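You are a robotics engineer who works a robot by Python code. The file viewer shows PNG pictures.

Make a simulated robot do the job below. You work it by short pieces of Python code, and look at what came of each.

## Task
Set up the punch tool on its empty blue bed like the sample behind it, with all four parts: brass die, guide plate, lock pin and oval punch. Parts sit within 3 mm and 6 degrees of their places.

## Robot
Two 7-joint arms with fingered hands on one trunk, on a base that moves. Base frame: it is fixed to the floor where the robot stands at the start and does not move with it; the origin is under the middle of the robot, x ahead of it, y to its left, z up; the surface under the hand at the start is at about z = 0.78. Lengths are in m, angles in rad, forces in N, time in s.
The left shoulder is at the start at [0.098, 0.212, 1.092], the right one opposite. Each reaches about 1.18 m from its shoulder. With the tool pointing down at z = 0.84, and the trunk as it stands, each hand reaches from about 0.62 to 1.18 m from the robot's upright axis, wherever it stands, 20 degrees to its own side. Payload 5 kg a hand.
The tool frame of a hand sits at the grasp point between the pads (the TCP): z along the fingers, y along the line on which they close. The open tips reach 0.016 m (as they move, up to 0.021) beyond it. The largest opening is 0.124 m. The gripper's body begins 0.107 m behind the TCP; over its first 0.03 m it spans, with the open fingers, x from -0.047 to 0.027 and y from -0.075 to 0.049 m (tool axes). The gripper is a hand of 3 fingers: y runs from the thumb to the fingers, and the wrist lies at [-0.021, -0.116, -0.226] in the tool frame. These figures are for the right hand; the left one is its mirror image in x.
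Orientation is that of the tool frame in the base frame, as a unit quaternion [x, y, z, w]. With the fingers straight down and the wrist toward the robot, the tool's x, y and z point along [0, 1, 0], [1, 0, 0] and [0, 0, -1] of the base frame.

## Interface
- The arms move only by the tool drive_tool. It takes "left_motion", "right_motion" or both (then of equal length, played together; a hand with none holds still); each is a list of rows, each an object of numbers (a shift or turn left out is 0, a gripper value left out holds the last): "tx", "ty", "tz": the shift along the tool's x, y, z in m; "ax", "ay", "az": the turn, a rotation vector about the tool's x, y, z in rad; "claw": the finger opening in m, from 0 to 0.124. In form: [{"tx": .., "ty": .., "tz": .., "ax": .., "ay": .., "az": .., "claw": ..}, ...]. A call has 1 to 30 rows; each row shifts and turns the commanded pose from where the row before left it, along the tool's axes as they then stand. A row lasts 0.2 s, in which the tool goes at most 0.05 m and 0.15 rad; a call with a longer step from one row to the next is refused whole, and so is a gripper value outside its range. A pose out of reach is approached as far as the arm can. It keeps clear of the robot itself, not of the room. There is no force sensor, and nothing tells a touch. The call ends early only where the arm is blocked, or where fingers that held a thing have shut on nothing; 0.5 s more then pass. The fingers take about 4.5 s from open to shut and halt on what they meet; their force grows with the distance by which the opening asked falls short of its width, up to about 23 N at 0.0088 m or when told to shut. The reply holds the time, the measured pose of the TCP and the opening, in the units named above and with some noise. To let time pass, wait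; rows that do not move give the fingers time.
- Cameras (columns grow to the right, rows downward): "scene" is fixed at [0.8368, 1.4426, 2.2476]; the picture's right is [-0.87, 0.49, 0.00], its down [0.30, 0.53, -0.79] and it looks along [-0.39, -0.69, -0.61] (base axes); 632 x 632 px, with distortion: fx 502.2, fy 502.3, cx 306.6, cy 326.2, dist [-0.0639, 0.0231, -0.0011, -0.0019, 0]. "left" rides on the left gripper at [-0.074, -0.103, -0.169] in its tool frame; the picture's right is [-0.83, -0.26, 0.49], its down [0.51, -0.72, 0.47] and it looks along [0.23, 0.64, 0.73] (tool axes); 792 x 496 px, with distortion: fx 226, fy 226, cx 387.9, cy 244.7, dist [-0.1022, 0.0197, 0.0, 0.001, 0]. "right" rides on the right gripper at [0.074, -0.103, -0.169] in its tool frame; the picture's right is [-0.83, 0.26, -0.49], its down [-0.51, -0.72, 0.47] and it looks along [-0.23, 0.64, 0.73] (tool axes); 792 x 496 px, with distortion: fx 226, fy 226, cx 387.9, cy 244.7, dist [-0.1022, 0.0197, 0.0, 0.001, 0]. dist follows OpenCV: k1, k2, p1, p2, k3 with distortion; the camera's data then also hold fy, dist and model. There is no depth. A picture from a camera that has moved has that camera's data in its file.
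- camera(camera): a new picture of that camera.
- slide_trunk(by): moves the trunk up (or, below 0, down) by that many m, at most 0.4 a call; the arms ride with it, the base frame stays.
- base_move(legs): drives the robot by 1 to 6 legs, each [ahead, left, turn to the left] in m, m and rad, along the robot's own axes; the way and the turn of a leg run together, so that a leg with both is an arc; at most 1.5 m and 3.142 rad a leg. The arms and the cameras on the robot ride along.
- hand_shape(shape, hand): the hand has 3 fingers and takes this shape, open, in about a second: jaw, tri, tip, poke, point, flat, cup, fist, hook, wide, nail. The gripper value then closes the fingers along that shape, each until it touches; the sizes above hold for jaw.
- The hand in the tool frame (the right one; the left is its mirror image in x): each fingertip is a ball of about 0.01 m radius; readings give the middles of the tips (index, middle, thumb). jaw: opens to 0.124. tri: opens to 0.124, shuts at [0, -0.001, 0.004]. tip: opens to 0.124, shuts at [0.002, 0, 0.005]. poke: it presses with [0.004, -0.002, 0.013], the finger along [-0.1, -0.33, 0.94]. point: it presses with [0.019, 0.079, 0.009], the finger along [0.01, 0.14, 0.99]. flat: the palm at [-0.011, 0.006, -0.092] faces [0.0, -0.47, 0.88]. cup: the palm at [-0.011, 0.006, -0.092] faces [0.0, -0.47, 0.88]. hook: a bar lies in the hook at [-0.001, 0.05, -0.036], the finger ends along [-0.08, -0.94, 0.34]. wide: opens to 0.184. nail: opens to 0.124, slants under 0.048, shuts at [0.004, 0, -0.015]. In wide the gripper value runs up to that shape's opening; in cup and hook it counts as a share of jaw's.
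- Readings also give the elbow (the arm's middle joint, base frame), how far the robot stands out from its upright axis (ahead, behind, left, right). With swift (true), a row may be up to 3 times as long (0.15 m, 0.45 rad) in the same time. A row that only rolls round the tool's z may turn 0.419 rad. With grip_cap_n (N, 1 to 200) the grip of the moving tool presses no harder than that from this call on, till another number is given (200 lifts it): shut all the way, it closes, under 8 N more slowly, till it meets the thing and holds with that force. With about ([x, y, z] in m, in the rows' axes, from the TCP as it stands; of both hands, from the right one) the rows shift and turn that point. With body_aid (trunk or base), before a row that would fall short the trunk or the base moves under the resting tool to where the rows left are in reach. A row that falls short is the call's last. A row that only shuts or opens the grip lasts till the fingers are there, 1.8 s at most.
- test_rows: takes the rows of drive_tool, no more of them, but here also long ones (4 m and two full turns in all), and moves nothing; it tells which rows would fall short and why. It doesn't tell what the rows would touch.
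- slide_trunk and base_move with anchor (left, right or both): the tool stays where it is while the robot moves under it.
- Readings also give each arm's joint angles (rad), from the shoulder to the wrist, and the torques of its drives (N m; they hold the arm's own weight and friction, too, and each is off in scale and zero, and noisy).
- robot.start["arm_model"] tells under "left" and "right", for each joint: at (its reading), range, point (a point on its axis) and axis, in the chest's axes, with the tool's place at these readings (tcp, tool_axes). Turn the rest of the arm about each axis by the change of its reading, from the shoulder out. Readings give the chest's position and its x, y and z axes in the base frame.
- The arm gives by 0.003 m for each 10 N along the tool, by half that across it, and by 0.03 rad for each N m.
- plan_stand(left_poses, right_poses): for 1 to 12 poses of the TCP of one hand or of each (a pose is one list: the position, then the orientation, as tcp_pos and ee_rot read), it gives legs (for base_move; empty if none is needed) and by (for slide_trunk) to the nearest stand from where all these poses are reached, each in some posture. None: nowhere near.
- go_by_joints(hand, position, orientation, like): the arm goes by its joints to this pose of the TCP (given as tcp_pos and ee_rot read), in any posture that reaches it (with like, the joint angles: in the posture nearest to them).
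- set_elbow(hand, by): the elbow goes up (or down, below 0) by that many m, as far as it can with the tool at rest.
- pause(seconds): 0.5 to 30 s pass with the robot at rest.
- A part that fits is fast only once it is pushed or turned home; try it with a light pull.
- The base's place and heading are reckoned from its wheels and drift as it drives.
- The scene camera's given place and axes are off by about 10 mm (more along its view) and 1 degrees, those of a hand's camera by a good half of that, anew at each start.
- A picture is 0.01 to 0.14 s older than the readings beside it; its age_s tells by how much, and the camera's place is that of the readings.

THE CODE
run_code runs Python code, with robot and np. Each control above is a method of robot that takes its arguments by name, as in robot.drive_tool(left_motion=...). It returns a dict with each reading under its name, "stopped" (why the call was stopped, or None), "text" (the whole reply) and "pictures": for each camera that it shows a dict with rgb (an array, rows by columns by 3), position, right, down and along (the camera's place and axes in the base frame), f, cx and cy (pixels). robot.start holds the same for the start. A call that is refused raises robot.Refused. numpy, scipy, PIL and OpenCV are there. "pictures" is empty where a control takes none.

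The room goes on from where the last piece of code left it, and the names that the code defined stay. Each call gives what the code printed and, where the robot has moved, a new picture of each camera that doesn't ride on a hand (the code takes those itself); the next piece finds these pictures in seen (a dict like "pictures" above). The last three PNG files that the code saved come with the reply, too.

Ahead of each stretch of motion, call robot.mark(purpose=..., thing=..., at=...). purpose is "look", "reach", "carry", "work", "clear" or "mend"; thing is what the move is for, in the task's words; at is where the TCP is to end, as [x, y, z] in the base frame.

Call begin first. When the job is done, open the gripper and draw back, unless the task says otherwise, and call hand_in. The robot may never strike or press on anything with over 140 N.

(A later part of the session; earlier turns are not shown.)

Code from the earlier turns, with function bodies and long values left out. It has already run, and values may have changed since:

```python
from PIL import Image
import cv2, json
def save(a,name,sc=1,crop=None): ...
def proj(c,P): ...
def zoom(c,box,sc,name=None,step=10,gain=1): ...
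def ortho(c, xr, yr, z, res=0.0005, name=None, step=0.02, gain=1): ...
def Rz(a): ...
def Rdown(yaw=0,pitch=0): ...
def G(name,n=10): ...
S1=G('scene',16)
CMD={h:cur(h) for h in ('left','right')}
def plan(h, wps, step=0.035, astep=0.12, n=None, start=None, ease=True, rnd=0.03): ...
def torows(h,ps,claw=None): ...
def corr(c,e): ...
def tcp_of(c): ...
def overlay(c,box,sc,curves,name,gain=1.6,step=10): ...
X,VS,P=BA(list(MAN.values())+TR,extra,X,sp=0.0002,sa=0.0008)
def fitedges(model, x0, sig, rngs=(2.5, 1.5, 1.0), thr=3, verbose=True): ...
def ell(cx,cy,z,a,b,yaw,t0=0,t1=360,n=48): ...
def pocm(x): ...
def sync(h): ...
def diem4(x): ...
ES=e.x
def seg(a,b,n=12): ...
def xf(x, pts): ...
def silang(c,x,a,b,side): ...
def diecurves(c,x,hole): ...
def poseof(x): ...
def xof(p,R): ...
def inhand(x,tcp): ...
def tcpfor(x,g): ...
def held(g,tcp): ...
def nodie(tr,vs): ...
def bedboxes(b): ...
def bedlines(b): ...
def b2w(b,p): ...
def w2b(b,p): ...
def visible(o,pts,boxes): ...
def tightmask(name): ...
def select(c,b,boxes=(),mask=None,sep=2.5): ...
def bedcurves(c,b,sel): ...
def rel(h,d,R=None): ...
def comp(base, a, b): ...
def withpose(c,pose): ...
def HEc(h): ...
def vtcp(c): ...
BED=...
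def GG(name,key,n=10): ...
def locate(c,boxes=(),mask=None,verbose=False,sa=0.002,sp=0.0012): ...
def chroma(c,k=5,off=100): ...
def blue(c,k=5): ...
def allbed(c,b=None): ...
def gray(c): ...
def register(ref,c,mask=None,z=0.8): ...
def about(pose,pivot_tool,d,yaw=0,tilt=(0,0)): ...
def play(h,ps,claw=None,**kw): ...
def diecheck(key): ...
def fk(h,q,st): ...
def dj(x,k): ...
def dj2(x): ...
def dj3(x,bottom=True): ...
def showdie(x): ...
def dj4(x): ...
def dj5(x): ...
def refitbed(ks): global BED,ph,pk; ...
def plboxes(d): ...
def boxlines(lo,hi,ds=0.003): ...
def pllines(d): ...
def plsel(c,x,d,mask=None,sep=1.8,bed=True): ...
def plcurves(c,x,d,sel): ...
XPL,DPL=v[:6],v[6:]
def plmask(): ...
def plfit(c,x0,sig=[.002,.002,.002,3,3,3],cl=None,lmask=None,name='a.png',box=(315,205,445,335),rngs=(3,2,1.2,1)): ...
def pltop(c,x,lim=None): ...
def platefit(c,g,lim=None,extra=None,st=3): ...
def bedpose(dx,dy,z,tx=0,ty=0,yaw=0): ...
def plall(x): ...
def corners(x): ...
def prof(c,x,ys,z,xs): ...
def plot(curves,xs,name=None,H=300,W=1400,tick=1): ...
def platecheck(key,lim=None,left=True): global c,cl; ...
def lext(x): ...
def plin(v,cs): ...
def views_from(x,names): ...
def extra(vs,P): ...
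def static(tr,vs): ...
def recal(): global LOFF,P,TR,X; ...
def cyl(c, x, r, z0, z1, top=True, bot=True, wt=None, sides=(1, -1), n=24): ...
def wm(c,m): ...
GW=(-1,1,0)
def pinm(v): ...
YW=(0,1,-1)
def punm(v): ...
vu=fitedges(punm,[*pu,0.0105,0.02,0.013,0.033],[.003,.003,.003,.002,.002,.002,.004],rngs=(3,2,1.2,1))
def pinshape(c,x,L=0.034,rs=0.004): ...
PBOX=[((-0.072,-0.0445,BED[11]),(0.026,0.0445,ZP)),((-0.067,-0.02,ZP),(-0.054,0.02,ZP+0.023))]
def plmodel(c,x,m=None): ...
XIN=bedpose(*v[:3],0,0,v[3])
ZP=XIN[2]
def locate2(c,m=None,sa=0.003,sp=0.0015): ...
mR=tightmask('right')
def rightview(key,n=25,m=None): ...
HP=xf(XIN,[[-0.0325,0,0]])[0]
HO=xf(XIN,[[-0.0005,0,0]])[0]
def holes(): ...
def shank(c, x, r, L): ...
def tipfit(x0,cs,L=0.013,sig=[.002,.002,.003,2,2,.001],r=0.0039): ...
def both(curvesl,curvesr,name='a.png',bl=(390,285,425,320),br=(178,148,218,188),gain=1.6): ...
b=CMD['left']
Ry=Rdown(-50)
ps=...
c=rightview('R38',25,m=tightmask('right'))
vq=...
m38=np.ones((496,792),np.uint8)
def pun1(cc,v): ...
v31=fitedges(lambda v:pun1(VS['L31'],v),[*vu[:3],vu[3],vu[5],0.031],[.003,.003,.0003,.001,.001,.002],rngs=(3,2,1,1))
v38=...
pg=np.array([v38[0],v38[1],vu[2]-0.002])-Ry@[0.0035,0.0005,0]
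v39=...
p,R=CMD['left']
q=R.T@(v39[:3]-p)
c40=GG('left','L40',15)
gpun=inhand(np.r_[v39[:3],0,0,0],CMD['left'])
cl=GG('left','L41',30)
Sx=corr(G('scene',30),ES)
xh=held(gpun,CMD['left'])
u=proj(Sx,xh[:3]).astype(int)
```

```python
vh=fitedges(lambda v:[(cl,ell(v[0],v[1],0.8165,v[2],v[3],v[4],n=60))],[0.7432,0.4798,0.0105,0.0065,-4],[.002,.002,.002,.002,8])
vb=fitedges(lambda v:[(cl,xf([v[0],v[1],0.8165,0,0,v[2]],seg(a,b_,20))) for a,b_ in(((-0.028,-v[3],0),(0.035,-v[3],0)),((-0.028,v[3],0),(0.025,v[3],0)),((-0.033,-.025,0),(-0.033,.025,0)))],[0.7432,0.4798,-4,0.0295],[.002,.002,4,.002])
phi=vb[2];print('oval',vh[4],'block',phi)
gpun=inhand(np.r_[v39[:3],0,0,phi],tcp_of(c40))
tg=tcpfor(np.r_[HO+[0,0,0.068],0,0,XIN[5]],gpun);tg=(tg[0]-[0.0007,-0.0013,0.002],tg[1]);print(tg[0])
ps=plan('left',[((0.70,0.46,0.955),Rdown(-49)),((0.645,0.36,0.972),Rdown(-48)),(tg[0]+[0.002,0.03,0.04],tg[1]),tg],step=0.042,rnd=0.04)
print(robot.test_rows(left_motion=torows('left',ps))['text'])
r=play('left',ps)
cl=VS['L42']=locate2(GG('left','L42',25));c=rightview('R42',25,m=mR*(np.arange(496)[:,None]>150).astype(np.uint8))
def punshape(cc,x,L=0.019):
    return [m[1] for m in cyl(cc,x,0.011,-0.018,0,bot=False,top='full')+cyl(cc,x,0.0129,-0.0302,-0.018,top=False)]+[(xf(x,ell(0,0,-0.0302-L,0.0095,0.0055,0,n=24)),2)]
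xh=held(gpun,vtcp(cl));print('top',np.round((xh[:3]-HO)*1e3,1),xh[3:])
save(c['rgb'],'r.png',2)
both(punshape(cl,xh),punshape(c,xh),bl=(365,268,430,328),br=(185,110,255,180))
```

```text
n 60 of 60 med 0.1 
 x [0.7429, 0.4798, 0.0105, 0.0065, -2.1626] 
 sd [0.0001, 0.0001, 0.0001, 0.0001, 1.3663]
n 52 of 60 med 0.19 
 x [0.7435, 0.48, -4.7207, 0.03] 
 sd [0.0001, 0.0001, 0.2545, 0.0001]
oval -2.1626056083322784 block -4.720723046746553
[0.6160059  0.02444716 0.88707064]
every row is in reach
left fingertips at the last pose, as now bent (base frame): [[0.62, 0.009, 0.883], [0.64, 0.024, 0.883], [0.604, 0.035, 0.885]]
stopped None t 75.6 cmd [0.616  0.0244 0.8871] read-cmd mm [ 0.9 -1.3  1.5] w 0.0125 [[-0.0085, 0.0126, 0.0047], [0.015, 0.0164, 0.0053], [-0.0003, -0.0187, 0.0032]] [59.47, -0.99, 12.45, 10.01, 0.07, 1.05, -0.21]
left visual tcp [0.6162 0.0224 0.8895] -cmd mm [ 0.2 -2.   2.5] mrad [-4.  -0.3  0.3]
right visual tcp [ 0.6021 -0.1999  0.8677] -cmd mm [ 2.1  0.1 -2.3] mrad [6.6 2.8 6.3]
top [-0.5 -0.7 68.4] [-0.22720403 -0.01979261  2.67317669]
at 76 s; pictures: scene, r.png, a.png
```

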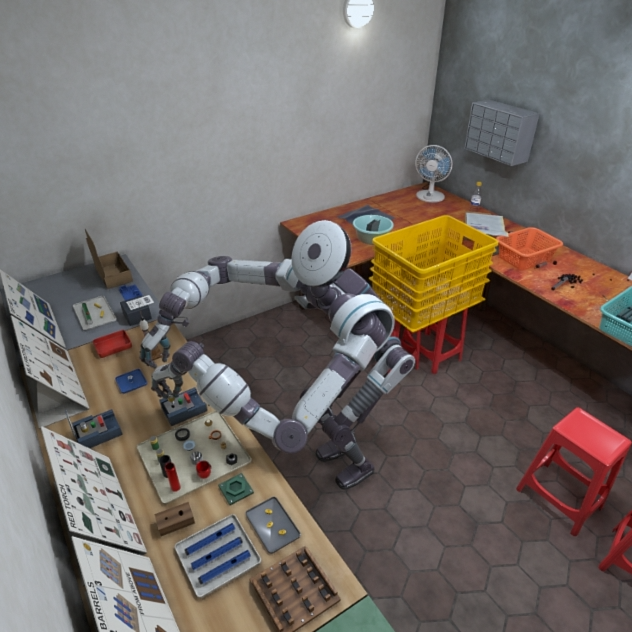

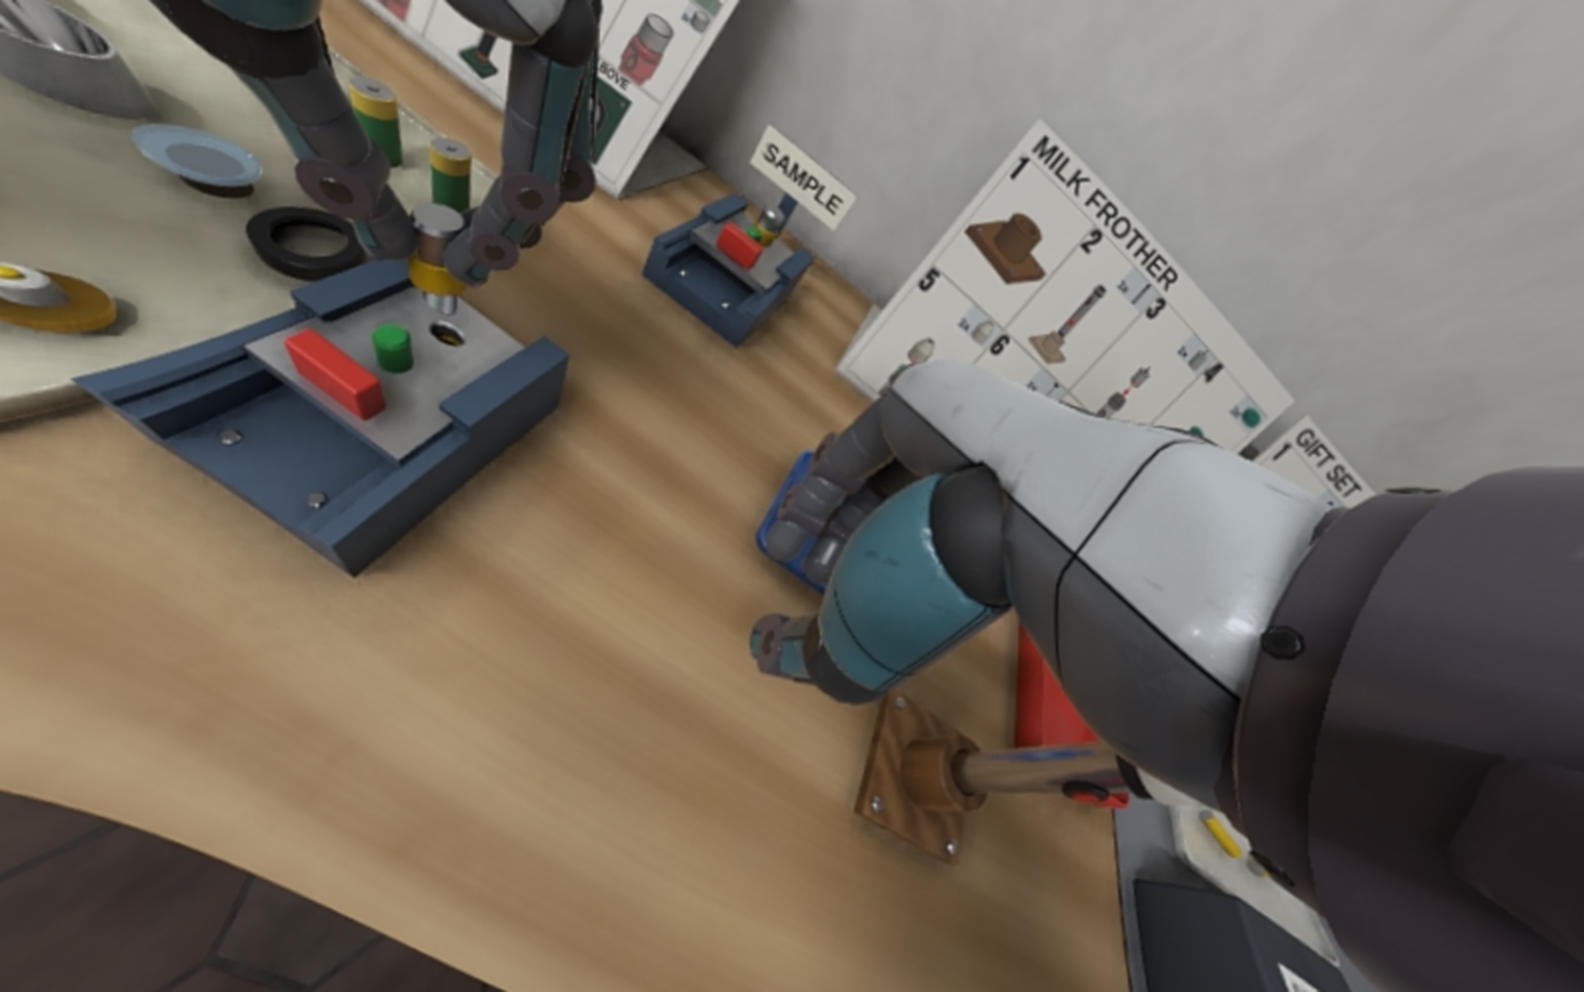

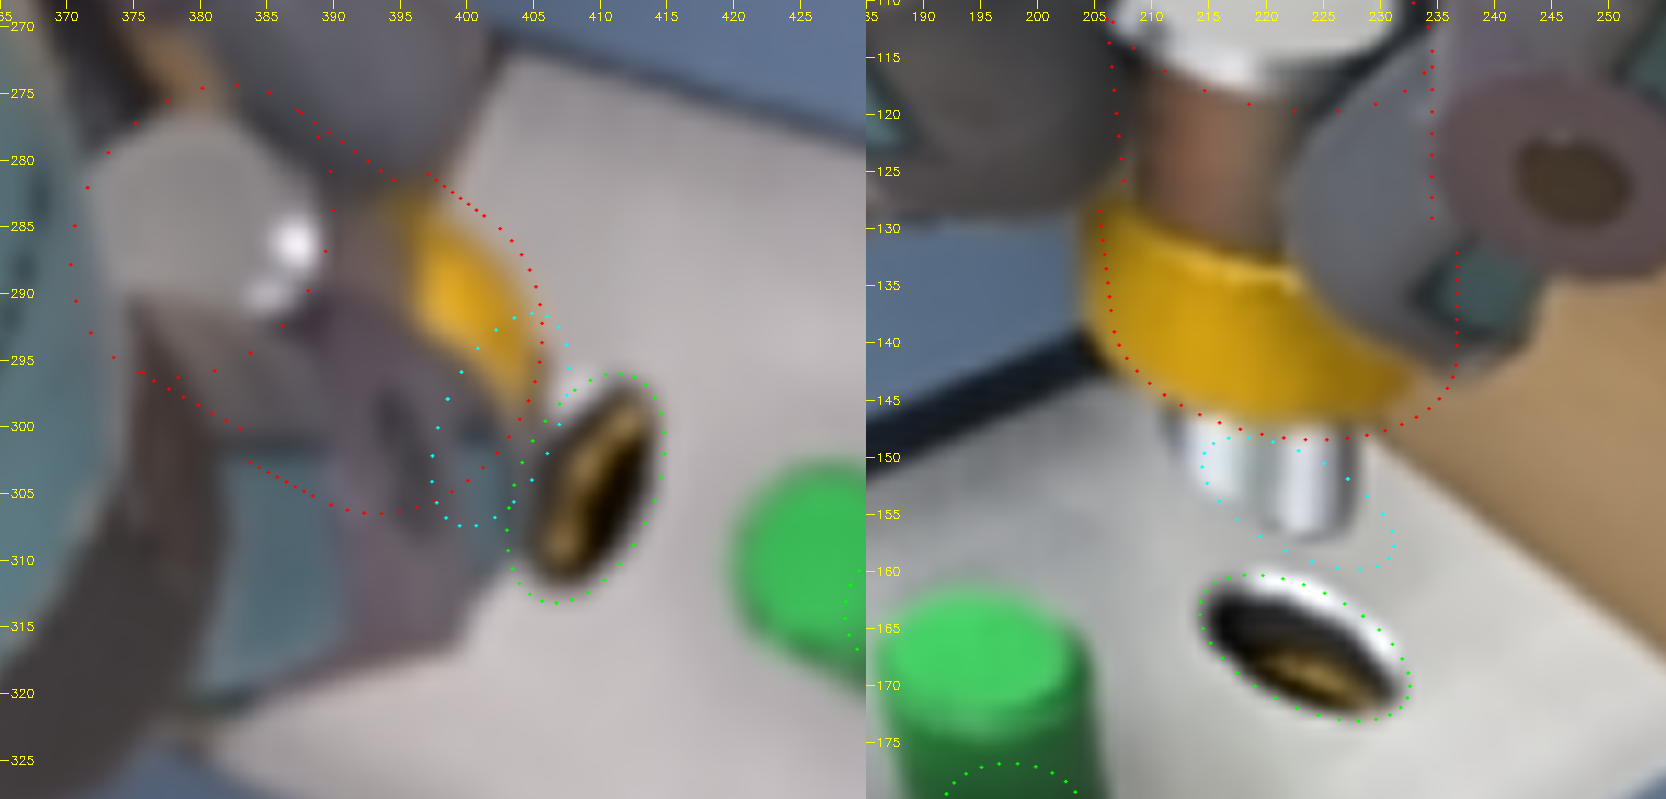

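```python
def polymask(polys):
    m=np.ones((496,792),np.uint8)
    for p in polys:cv2.fillPoly(m,[np.round(np.array(p)).astype(np.int32)],0)
    return m
mLp=polymask([[(360,260),(402,260),(402,279),(395,284),(388,283),(382,276),(377,277),(372,281),(375,289),(391,287),(398,294),(405,298),(407,312),(400,325),(360,325)]])
RPOLY=[np.array([(236,108),(223,122),(220,131),(226,140),(236,145),(260,145),(260,100)]),np.array([(185,100),(205,100),(209,112),(210,124),(205,131),(185,132)])]
def punmodel(v,d,c,cl,tip=True):
    rh,rc,hc,L,a,b=d;x=v[:6];out=[]
    for cc in(cl,c):
        out+=cyl(cc,x,rh-0.0005,-0.016,0,bot=False,sides=())+cyl(cc,x,rc,-hc,-0.019,top=False,wt=YW,n=36)
    t0,t1=silang(c,x,a,b,-1),silang(c,x,a,b,1)
    if tip:out.append((c,xf(x,ell(0,0,-hc-L,a,b,0,t0+20,t1-20,20))))
    for t in(t0,t1):
        e=ell(0,0,-hc,a,b,0,t,t,1)[0];out.append((c,xf(x,seg(e-[0,0,0.0135 if e[1]>0 else 0.008],e-[0,0,L-0.001],10))))
    return out
u0=proj(c,xh[:3]);dirl=(xh[:3]-cl['position']);dirl/=np.linalg.norm(dirl)
x0=np.r_[xh[:3]-0.003*dirl,xh[3:]];U0=proj(c,x0[:3])
v=fitedges(lambda v:punmodel(v,v[6:],wm(c,polymask(RPOLY)),wm(cl,mLp)),np.r_[x0,0.0108,0.013,0.0305,0.017,0.009,0.0053],[.002,.002,.002,1.5,1.5,3,.0005,.0005,.001,.003,.0005,.0005],rngs=(2.5,1.5,1,1))
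XP_,DP_=v[:6],v[6:]
def punrep(x): print('top',np.round((x[:3]-HO)*1e3,1),'collar',np.round((xf(x,[[0,0,-DP_[2]]])[0]-HO)*1e3,1),'tip',np.round((xf(x,[[0,0,-DP_[2]-DP_[3]]])[0]-HO)*1e3,1),'ang',np.round(x[3:6],1))
punrep(XP_)
ms=punmodel(v,DP_,c,cl)
both([m[1] for m in ms if m[0] is cl],[m[1] for m in ms if m[0] is c],bl=(365,268,425,320),br=(190,97,255,177))
```

```text
n 114 of 192 med 0.14 
 x [0.6198, 0.0264, 0.8926, 0.2735, -0.0021, 1.8967, 0.0107, 0.013, 0.0318, 0.018, 0.0083, 0.0053] 
 sd [0.0003, 0.0003, 0.0003, 0.6184, 0.5039, 2.665, 0.0002, 0.0002, 0.0003, 0.0005, 0.0002, 0.0002]
top [-0.6  1.7 69.9] collar [-0.6  1.8 38.1] tip [-0.6  1.9 20.1] ang [ 0.3 -0.   1.9]
at 76 s; pictures: a.png
```

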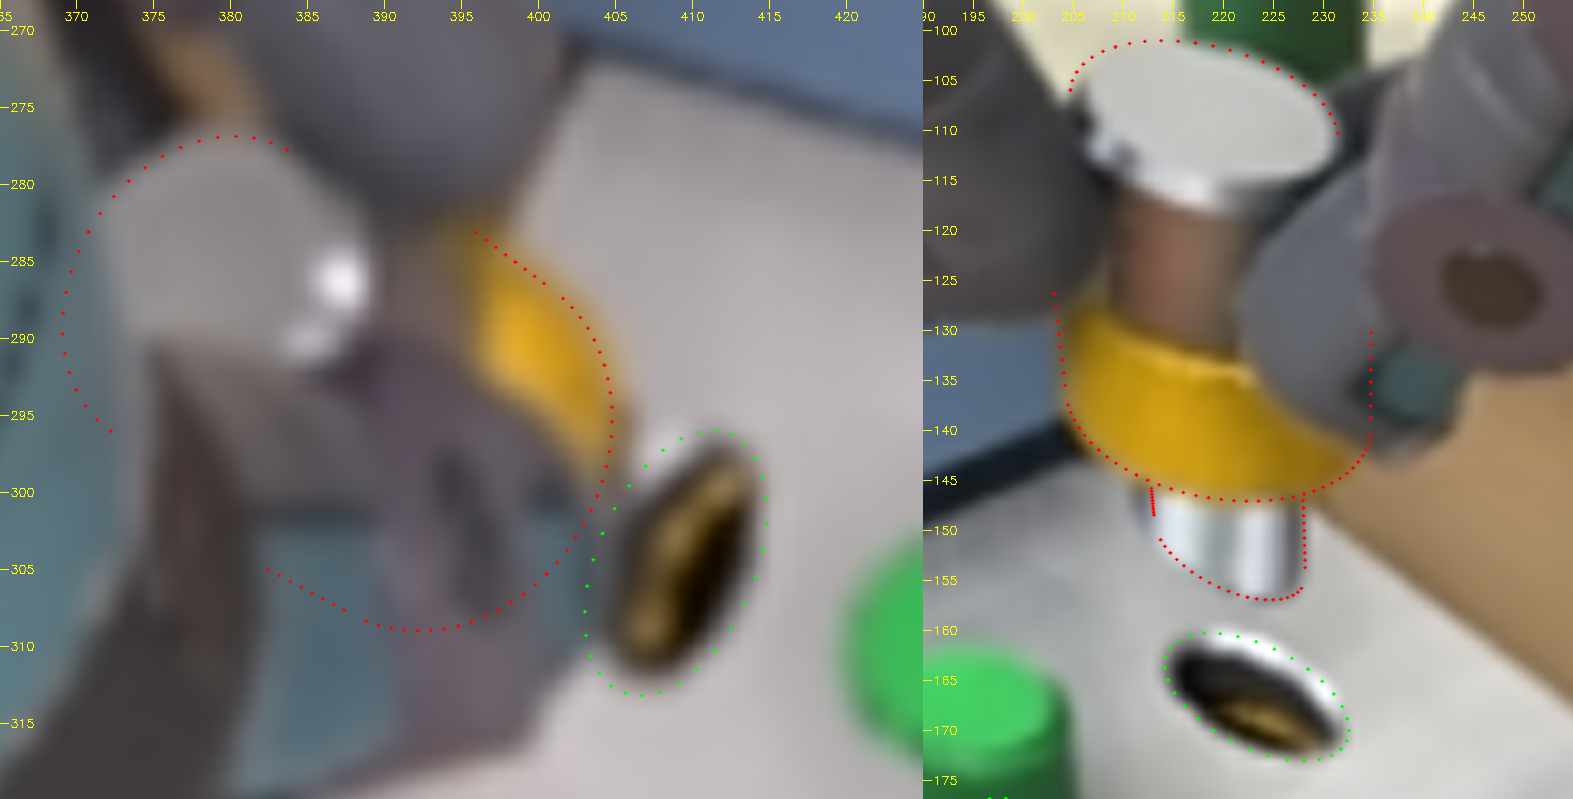

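```python
gpun=inhand(XP_,vtcp(cl));U0=proj(c,XP_[:3])
r=play('left',plan('left',[rel('left',[0.0007,-0.002,-0.0168])],step=0.007))
def puncheck(key,tip=True):
    global c,cl
    cl=VS['L'+key]=locate2(GG('left','L'+key,25));c=rightview('R'+key,25,m=tightmask('right')*polymask([[(100,0),(300,0),(300,130),(262,168),(235,178),(205,178),(205,192),(183,192),(170,150)]]))
    x0=held(gpun,vtcp(cl));punrep(x0);du=proj(c,x0[:3])-U0
    cm=wm(c,polymask([p+du for p in RPOLY]))
    def mod(x):
        ms=punmodel(x,DP_,cm,wm(cl,mLp),tip);return ms[:-2]
    x=fitedges(mod,x0,[.001,.001,.001,1,1,.01],rngs=(2,1.2,1));punrep(x)
    d=DP_.copy();d[4:]=0.0093,0.0055;ms=punmodel(x,d,c,cl)
    both([m[1] for m in ms if m[0] is cl]+[(xf(x,ell(0,0,-d[2]-d[3],d[4],d[5],0,n=24)),2)],[m[1] for m in ms if m[0] is c],bl=(365,268,425,320),br=(190,108,255,183));return x
x43=puncheck('43')
```

```text
stopped None t 76.6 cmd [0.6167 0.0224 0.8703] read-cmd mm [ 1.4 -0.4  0.8] w 0.0126 [[-0.0085, 0.0126, 0.0047], [0.0145, 0.0153, 0.0046], [-0.0003, -0.0187, 0.0032]] [60.27, -1.88, 11.61, 9.82, -0.09, 1.04, -0.12]
left visual tcp [0.617  0.022  0.8729] -cmd mm [ 0.3 -0.5  2.6] mrad [-3.3  3.4  0.3]
right visual tcp [ 0.6021 -0.2     0.8673] -cmd mm [ 2.1  0.  -2.7] mrad [7.1 2.6 6.1]
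top [ 0.2  1.3 53.3] collar [ 0.1  1.4 21.4] tip [0.1 1.5 3.5] ang [0.3 0.2 1.9]
n 94 of 172 med 0.21 
 x [0.621, 0.0262, 0.8756, -0.1662, 1.1259, 1.8991] 
 sd [0.0002, 0.0001, 0.0001, 0.3044, 0.3282, 0.01]
top [ 0.7  1.5 52.9] collar [ 0.   1.4 21.1] tip [-0.3  1.3  3.1] ang [-0.2  1.1  1.9]
at 77 s; pictures: scene, a.png
```

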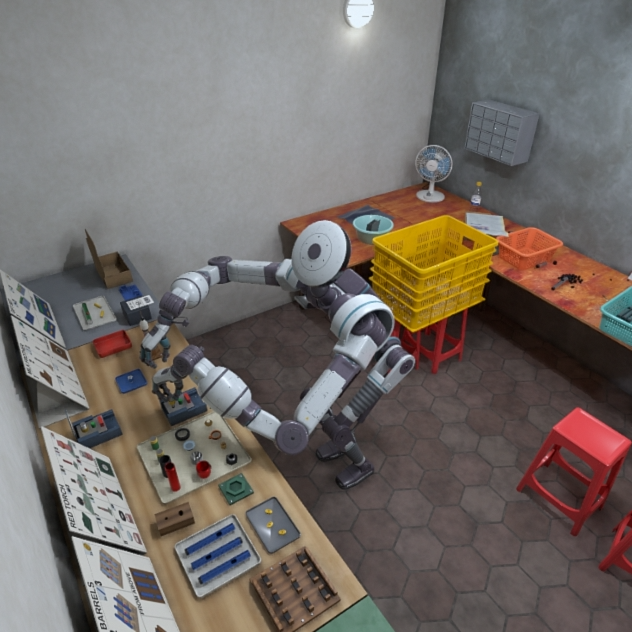

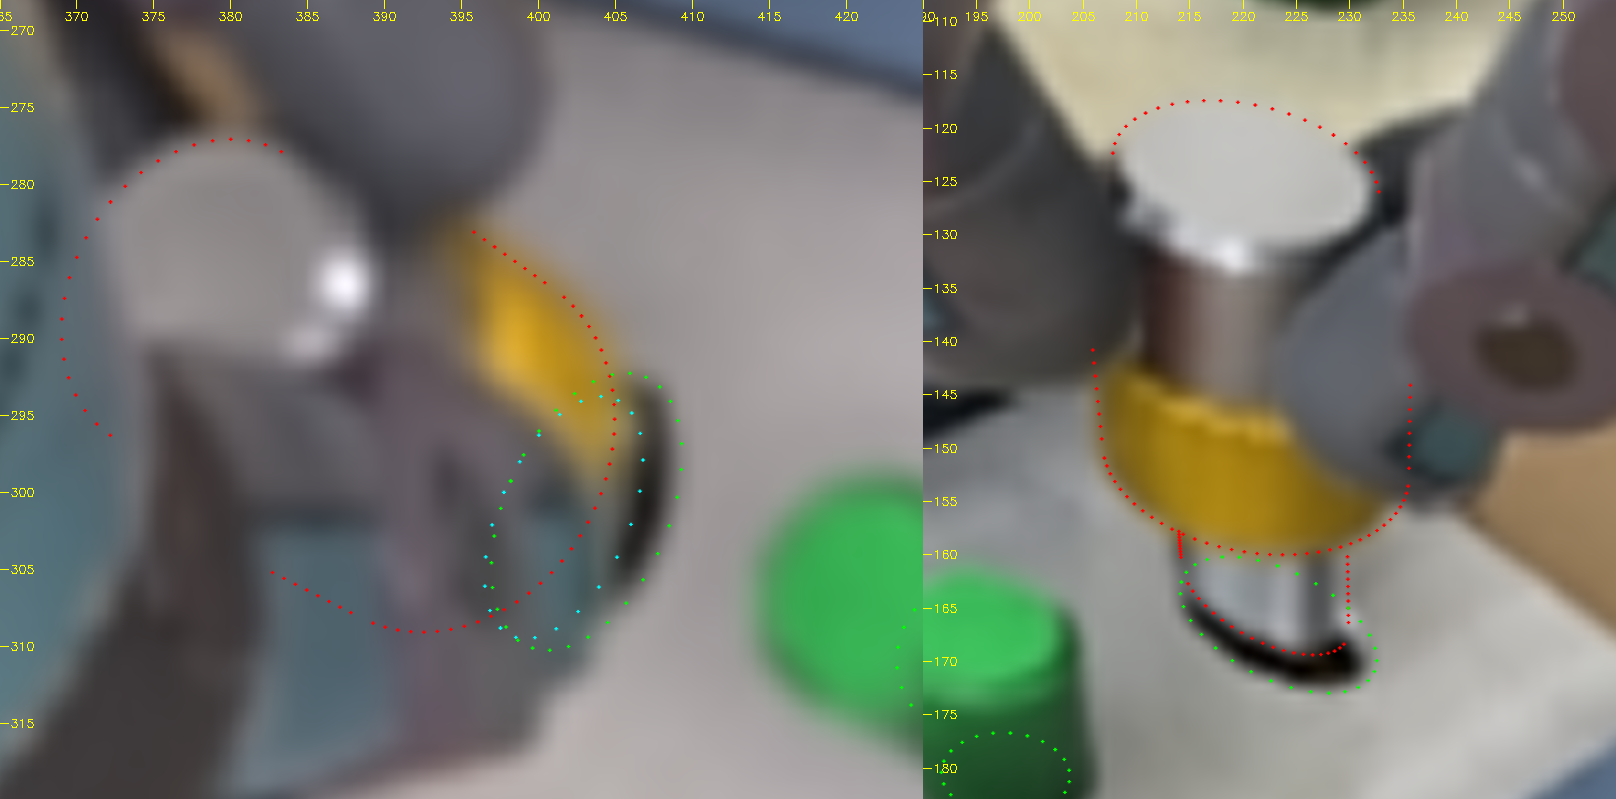

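```python
ptip=gpun[0]+gpun[1]@[0,0,-0.05]
r=play('left',[about(CMD['left'],ptip,[0.0002,-0.0008,-0.0008],0.3,(0,-0.2)),about(CMD['left'],ptip,[0.0003,-0.0015,-0.0016],0.6,(0,-0.4))])
x44=puncheck('44')
```

```text
stopped None t 77.1 cmd [0.6167 0.0209 0.8686] read-cmd mm [ 0.7 -1.2  1.4] w 0.0126 [[-0.0085, 0.0126, 0.0047], [0.0145, 0.0153, 0.0046], [-0.0003, -0.0187, 0.0032]] [61.34, -1.56, 12.07, 10.57, -0.15, 0.88, -0.1]
left visual tcp [0.6172 0.0207 0.871 ] -cmd mm [ 0.5 -0.2  2.4] mrad [-2.4  3.4 -1.8]
right visual tcp [ 0.6019 -0.2001  0.8671] -cmd mm [ 1.9 -0.1 -2.9] mrad [7.6 2.2 5.3]
top [ 0.4  0.  51.4] collar [ 0.5  0.2 19.6] tip [0.6 0.3 1.6] ang [ 0.4 -0.2  2.4]
n 91 of 172 med 0.21 
 x [0.6212, 0.0247, 0.8734, 0.6807, 0.3469, 2.3796] 
 sd [0.0002, 0.0002, 0.0002, 0.3427, 0.3018, 0.01]
top [ 0.9 -0.  50.8] collar [ 0.7  0.3 18.9] tip [0.6 0.6 1. ] ang [0.7 0.3 2.4]
at 77 s; pictures: scene, a.png
```

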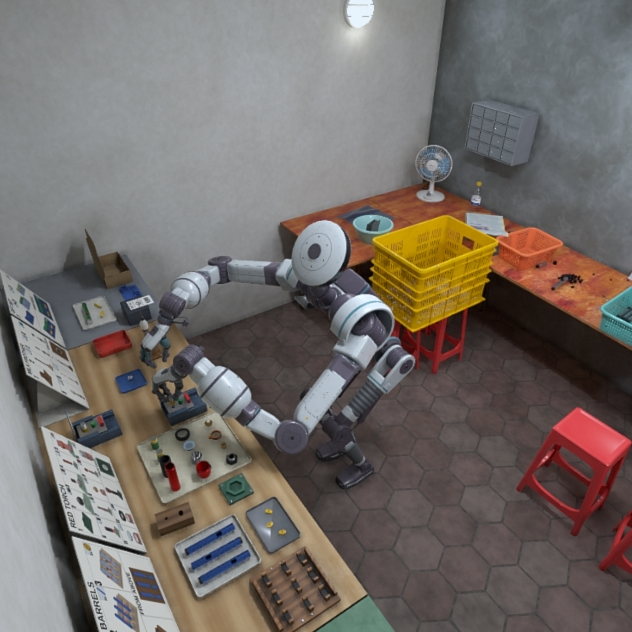

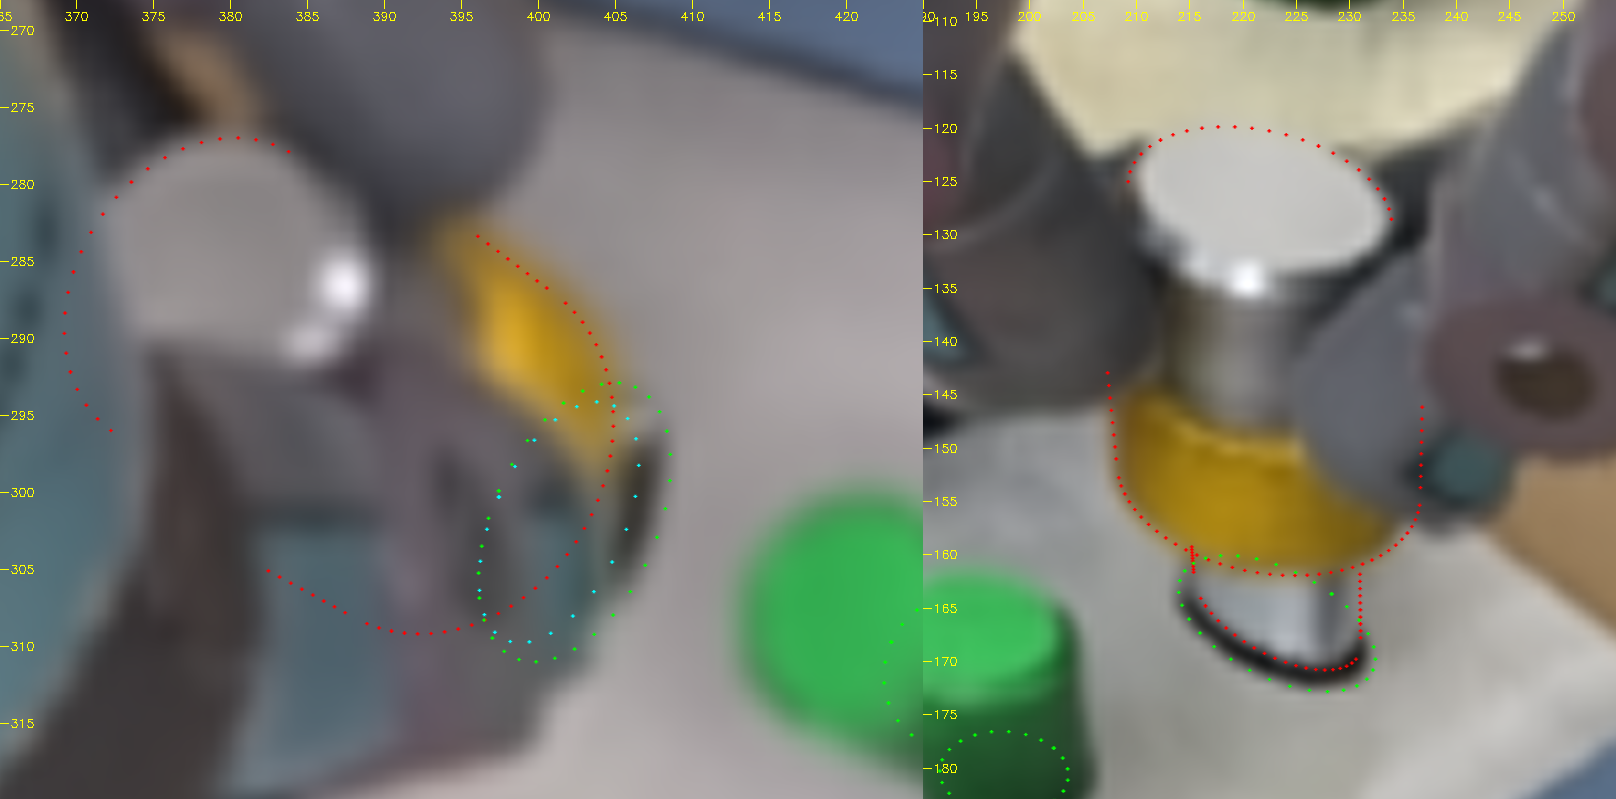

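```python
b=CMD['left']
robot.mark(purpose='work',thing='oval punch',at=list(map(float,b[0]+[0,0,-0.019])))
r=play('left',[(b[0]+[-0.0003,-0.0005,dz],b[1]) for dz in(-0.0008,-0.0022,-0.004,-0.0065)])
x45=puncheck('45',tip=False)
```

```text
stopped None t 78.2 cmd [0.6164 0.0204 0.8621] read-cmd mm [ 2.4 -1.2  2.9] w 0.0127 [[-0.0085, 0.0126, 0.0047], [0.0151, 0.016, 0.0043], [-0.0003, -0.0187, 0.0032]] [59.55, -1.17, 11.55, 10.41, 0.1, 0.91, -0.06]
left visual tcp [0.6174 0.0199 0.8647] -cmd mm [ 1.  -0.5  2.6] mrad [-3.3 -0.9 -0.9]
right visual tcp [ 0.6023 -0.1999  0.8677] -cmd mm [ 2.3  0.1 -2.3] mrad [6.2 3.6 6.8]
top [ 0.6 -0.8 45.1] collar [ 0.9 -0.6 13.3] tip [ 1.  -0.5 -4.7] ang [ 0.3 -0.4  2.4]
n 70 of 152 med 0.21 
 x [0.621, 0.0239, 0.8676, 0.8832, -0.8142, 2.4333] 
 sd [0.0002, 0.0002, 0.0002, 0.4926, 0.4848, 0.01]
top [ 0.7 -0.9 44.9] collar [ 1.1 -0.4 13.1] tip [ 1.4 -0.1 -4.9] ang [ 0.9 -0.8  2.4]
at 78 s; pictures: scene, a.png
```

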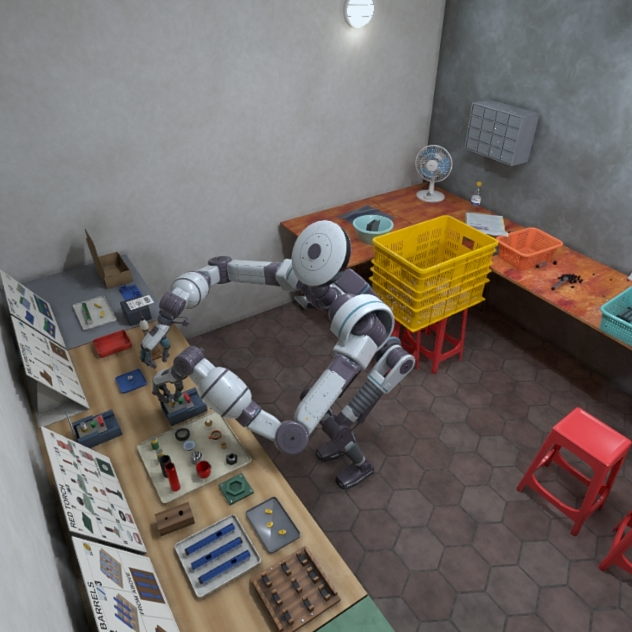

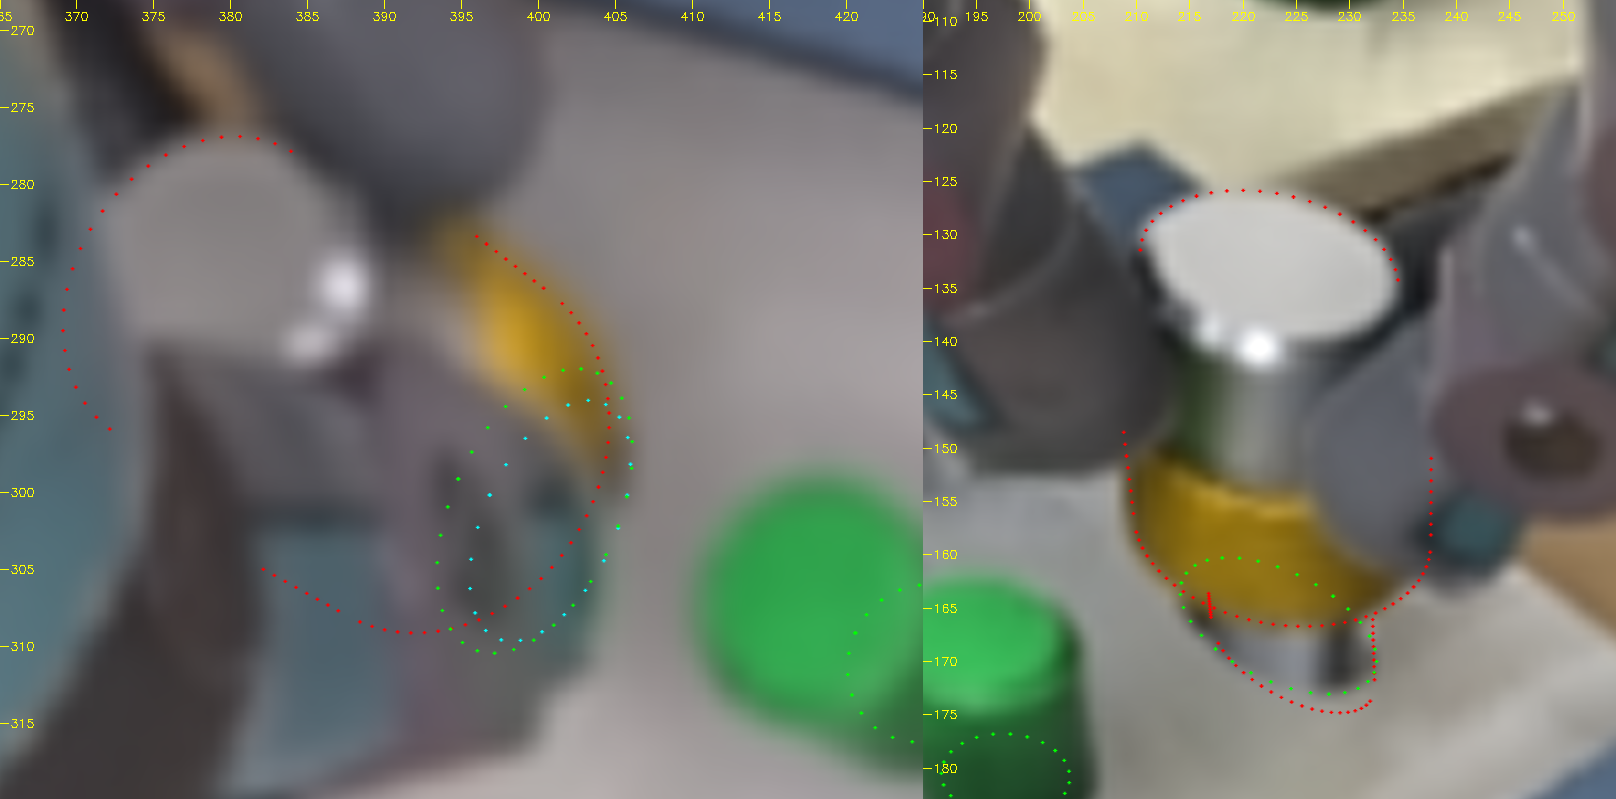

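```python
b=CMD['left']
r=play('left',[(b[0]+[-0.0004,0.0003,dz],b[1]) for dz in(-0.002,-0.0045,-0.0065,-0.009,-0.0115,-0.0133)])
x46=puncheck('46',tip=False)
```

```text
stopped None t 79.5 cmd [0.616  0.0207 0.8488] read-cmd mm [1.1 0.6 2.7] w 0.0127 [[-0.0085, 0.0126, 0.0047], [0.0151, 0.016, 0.0043], [-0.0003, -0.0187, 0.0032]] [57.21, -0.85, 11.14, 10.11, -0.19, 0.83, 0.02]
left visual tcp [0.6177 0.0205 0.8516] -cmd mm [ 1.6 -0.2  2.8] mrad [-4.1 -1.6  1.2]
right visual tcp [ 0.6028 -0.1998  0.8674] -cmd mm [ 2.8  0.2 -2.6] mrad [7.1 4.5 7.4]
top [ 0.8 -0.2 32. ] collar [ 1.1 -0.   0.2] tip [  1.2   0.1 -17.7] ang [ 0.3 -0.5  2.6]
n 66 of 152 med 0.19 
 x [0.6207, 0.0245, 0.8546, 1.0003, -1.7269, 2.5514] 
 sd [0.0002, 0.0002, 0.0002, 0.4957, 0.4993, 0.01]
top [ 0.4 -0.3 31.9] collar [1.4 0.3 0.1] tip [  1.9   0.6 -17.9] ang [ 1.  -1.7  2.6]
at 80 s; pictures: scene, a.png
```

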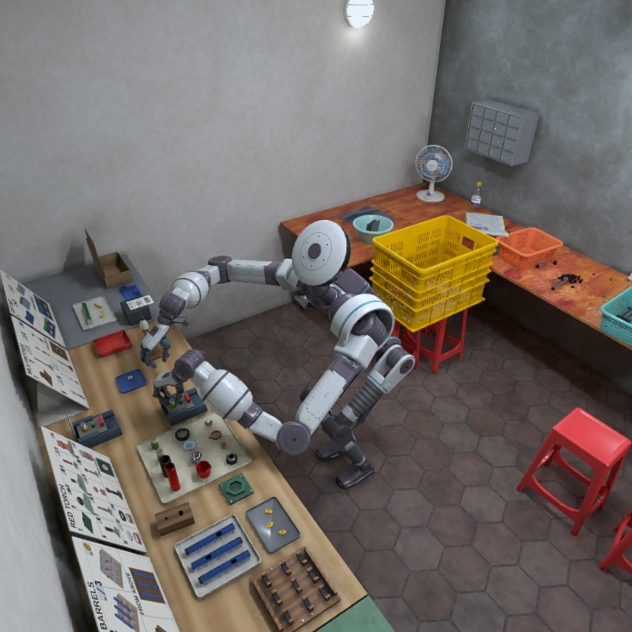

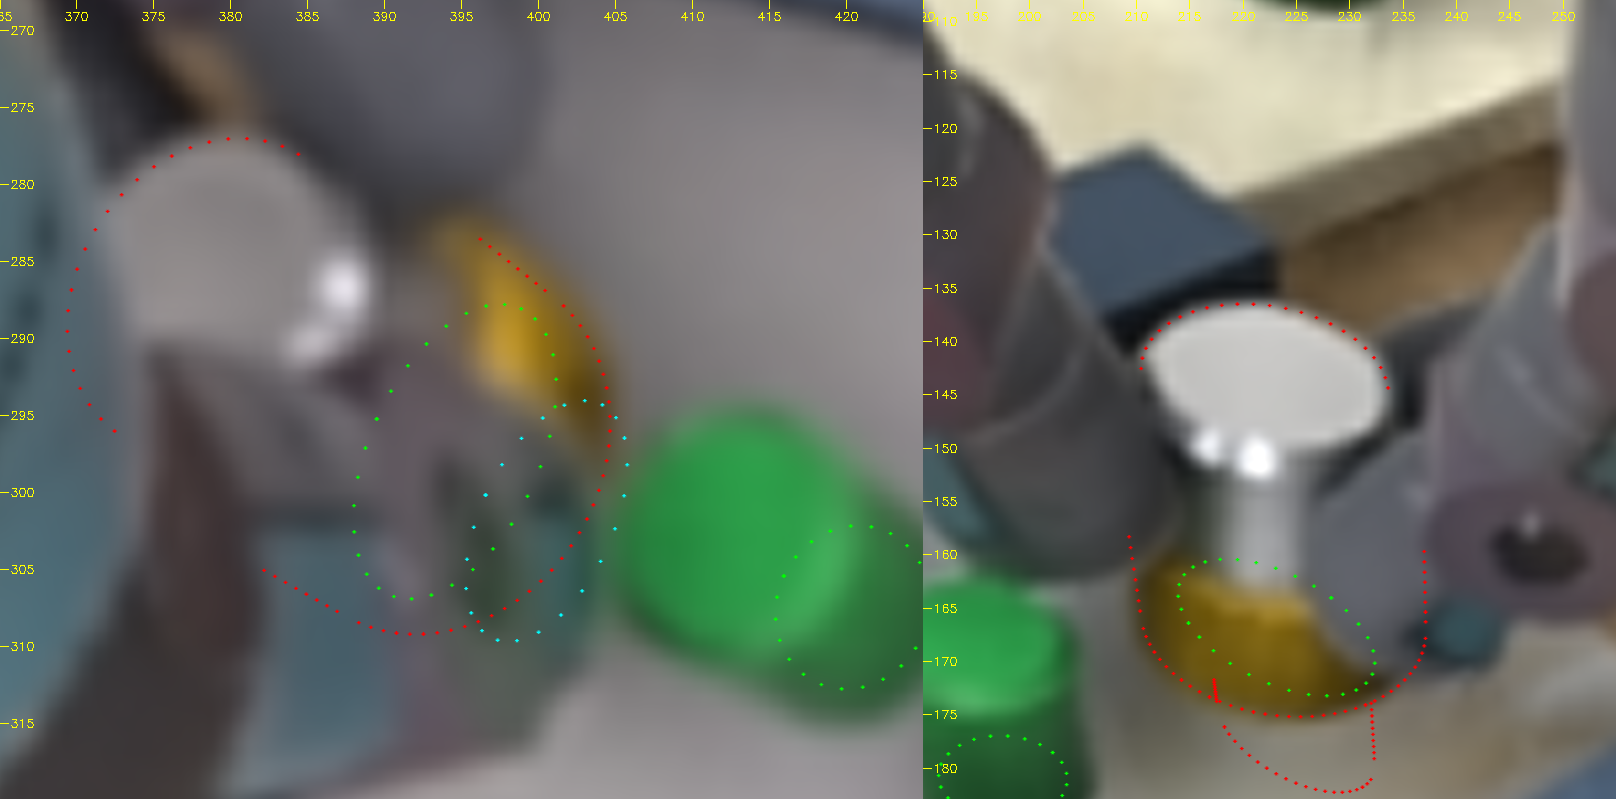

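```python
b=CMD['left'];end=(np.array([0.62,0.17,0.96]),Rdown(-40))
robot.mark(purpose='clear',thing='oval punch',at=list(map(float,end[0])))
r=play('left',[b],claw=0.032)
ps=plan('left',[(b[0]+[0,0,0.055],b[1]),end],step=0.035,rnd=0.022)
r=play('left',ps,claw=[0.032]*2+[0.05]*(len(ps)-2))
cl=VS['L47']=locate2(GG('left','L47',25));c=rightview('R47',25,m=tightmask('right'))
save(cl['rgb'],'l.png',2)
def parts(v,cs):
    out=[]
    for cc in cs:
        out+=cyl(cc,np.r_[v[:3],0,0,0],0.0073,-0.018,0,wt=GW)+cyl(cc,np.r_[v[3:6],0,0,0],0.0102,-0.016,0,bot=False,sides=())+cyl(cc,np.r_[v[3:6],0,0,0],0.013,-0.0318,-0.019,top=False,wt=YW)
    return out
v=fitedges(lambda v:parts(v,[c,cl]),np.r_[HP+[0,0,.018],HO+[0,0,.032]],[.003]*6)
s1,s2=plmodel(c,XIN),plmodel(cl,XIN)
vv=fitedges(lambda v:plcurves(c,bedpose(*v[:3],0,0,v[3]),DPL,s1)+plcurves(cl,bedpose(*v[:3],0,0,v[3]),DPL,s2),[0.001,0.0001,ZP,0],[.002,.001,.002,.5])
print('MINE pin',np.round(w2b(BED,v[:3])*1e3,1),'punch',np.round(w2b(BED,v[3:])*1e3,1),'plate',np.round(vv[:3]*1e3,1),vv[3])
# the sample
SB=BED.copy();SB[:2]=np.array([0.8245,0.0295])+(Rz(BED[2])@[0.115,-0.055,0])[:2];ks=['R0','R2','R3','R4','R5']
SS={k:select(VS[k],SB,PBOX) for k in ks}
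e=fitedges(lambda e:sum([bedcurves(VS[k],np.r_[e,BED[3:]],SS[k]) for k in ks],[]),SB[:3],[.003,.003,2],rngs=(3,2,1,1));SB[:3]=e
vs=fitedges(lambda v:parts(v,[VS[k] for k in('R0','R3','R4','R5','L0')]),np.r_[b2w(SB,[-.032,0,ZP+.018]),b2w(SB,[0,0,ZP+.032])],[.003]*6,rngs=(1.5,1,1))
B_=BED;BED=SB;x0=bedpose(0.0005,0,ZP);SP_={k:plmodel(VS[k],x0) for k in ks}
vvs=fitedges(lambda v:sum([plcurves(VS[k],bedpose(*v[:3],0,0,v[3]),DPL,SP_[k]) for k in ks],[]),[0.0005,0,ZP,0],[.002,.001,.002,.5]);BED=B_
print('SAMPLE pin',np.round(w2b(SB,vs[:3])*1e3,1),'punch',np.round(w2b(SB,vs[3:])*1e3,1),'plate',np.round(vvs[:3]*1e3,1),vvs[3])
zoom(c,(30,55,440,300),3.8,'r.png',step=50,gain=1.5)
Sf=G('scene',16);Image.fromarray(np.hstack([zoom(s,(40,280,345,632),2.6,step=50,gain=1.2) for s in(S1,Sf)])).save('s.png')
```

```text
stopped None t 80.9 cmd [0.616  0.0207 0.8488] read-cmd mm [ 1.1 -2.2  0.5] w 0.0325 [[-0.0082, 0.0257, 0.0054], [0.0168, 0.0267, 0.0049], [0.0, -0.0277, 0.0047]] [58.65, -0.76, 11.54, 10.8, 0.04, 0.84, -0.1]
stopped None t 82.9 cmd [0.62 0.17 0.96] read-cmd mm [1.6 0.5 1. ] w 0.0486 [[-0.0098, 0.0341, 0.0054], [0.0163, 0.0346, 0.0047], [0.0, -0.0357, 0.0041]] [58.9, 2.26, 11.2, 7.58, 0.15, 0.83, -0.12]
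left visual tcp [0.6217 0.1704 0.9622] -cmd mm [1.7 0.4 2.2] mrad [-0.5  4.3 -2.5]
right visual tcp [ 0.6026 -0.1998  0.868 ] -cmd mm [ 2.6  0.2 -2. ] mrad [5.9 4.5 7. ]
n 231 of 256 med 0.29 
 x [0.5877, 0.0233, 0.8408, 0.6204, 0.0238, 0.8555] 
 sd [0.0001, 0.0001, 0.0001, 0.0001, 0.0001, 0.0001]
n 232 of 268 med 0.19 
 x [0.0009, -0.0001, 0.8227, -0.032] 
 sd [0.0, 0.0001, 0.0001, 0.0971]
MINE pin [-3.220e+01  2.000e-01  8.408e+02] punch [ 5.000e-01 -8.000e-01  8.555e+02] plate [ 9.000e-01 -1.000e-01  8.227e+02] -0.03200885856462941
n 862 of 957 med 0.2 
 x [0.942, -0.0203, 2.7057] 
 sd [0.0001, 0.0, 0.036]
n 499 of 640 med 0.3 
 x [0.9096, -0.0216, 0.8416, 0.9428, -0.0208, 0.8555] 
 sd [0.0002, 0.0001, 0.0001, 0.0002, 0.0001, 0.0001]
n 452 of 546 med 0.26 
 x [0.0005, -0.0001, 0.823, -0.4591] 
 sd [0.0002, 0.0002, 0.0001, 0.1615]
SAMPLE pin [-3.240e+01  3.000e-01  8.416e+02] punch [ 7.000e-01 -5.000e-01  8.555e+02] plate [ 5.00e-01 -1.00e-01  8.23e+02] -0.4591336506651278
at 83 s; pictures: scene, l.png, r.png, s.png
```

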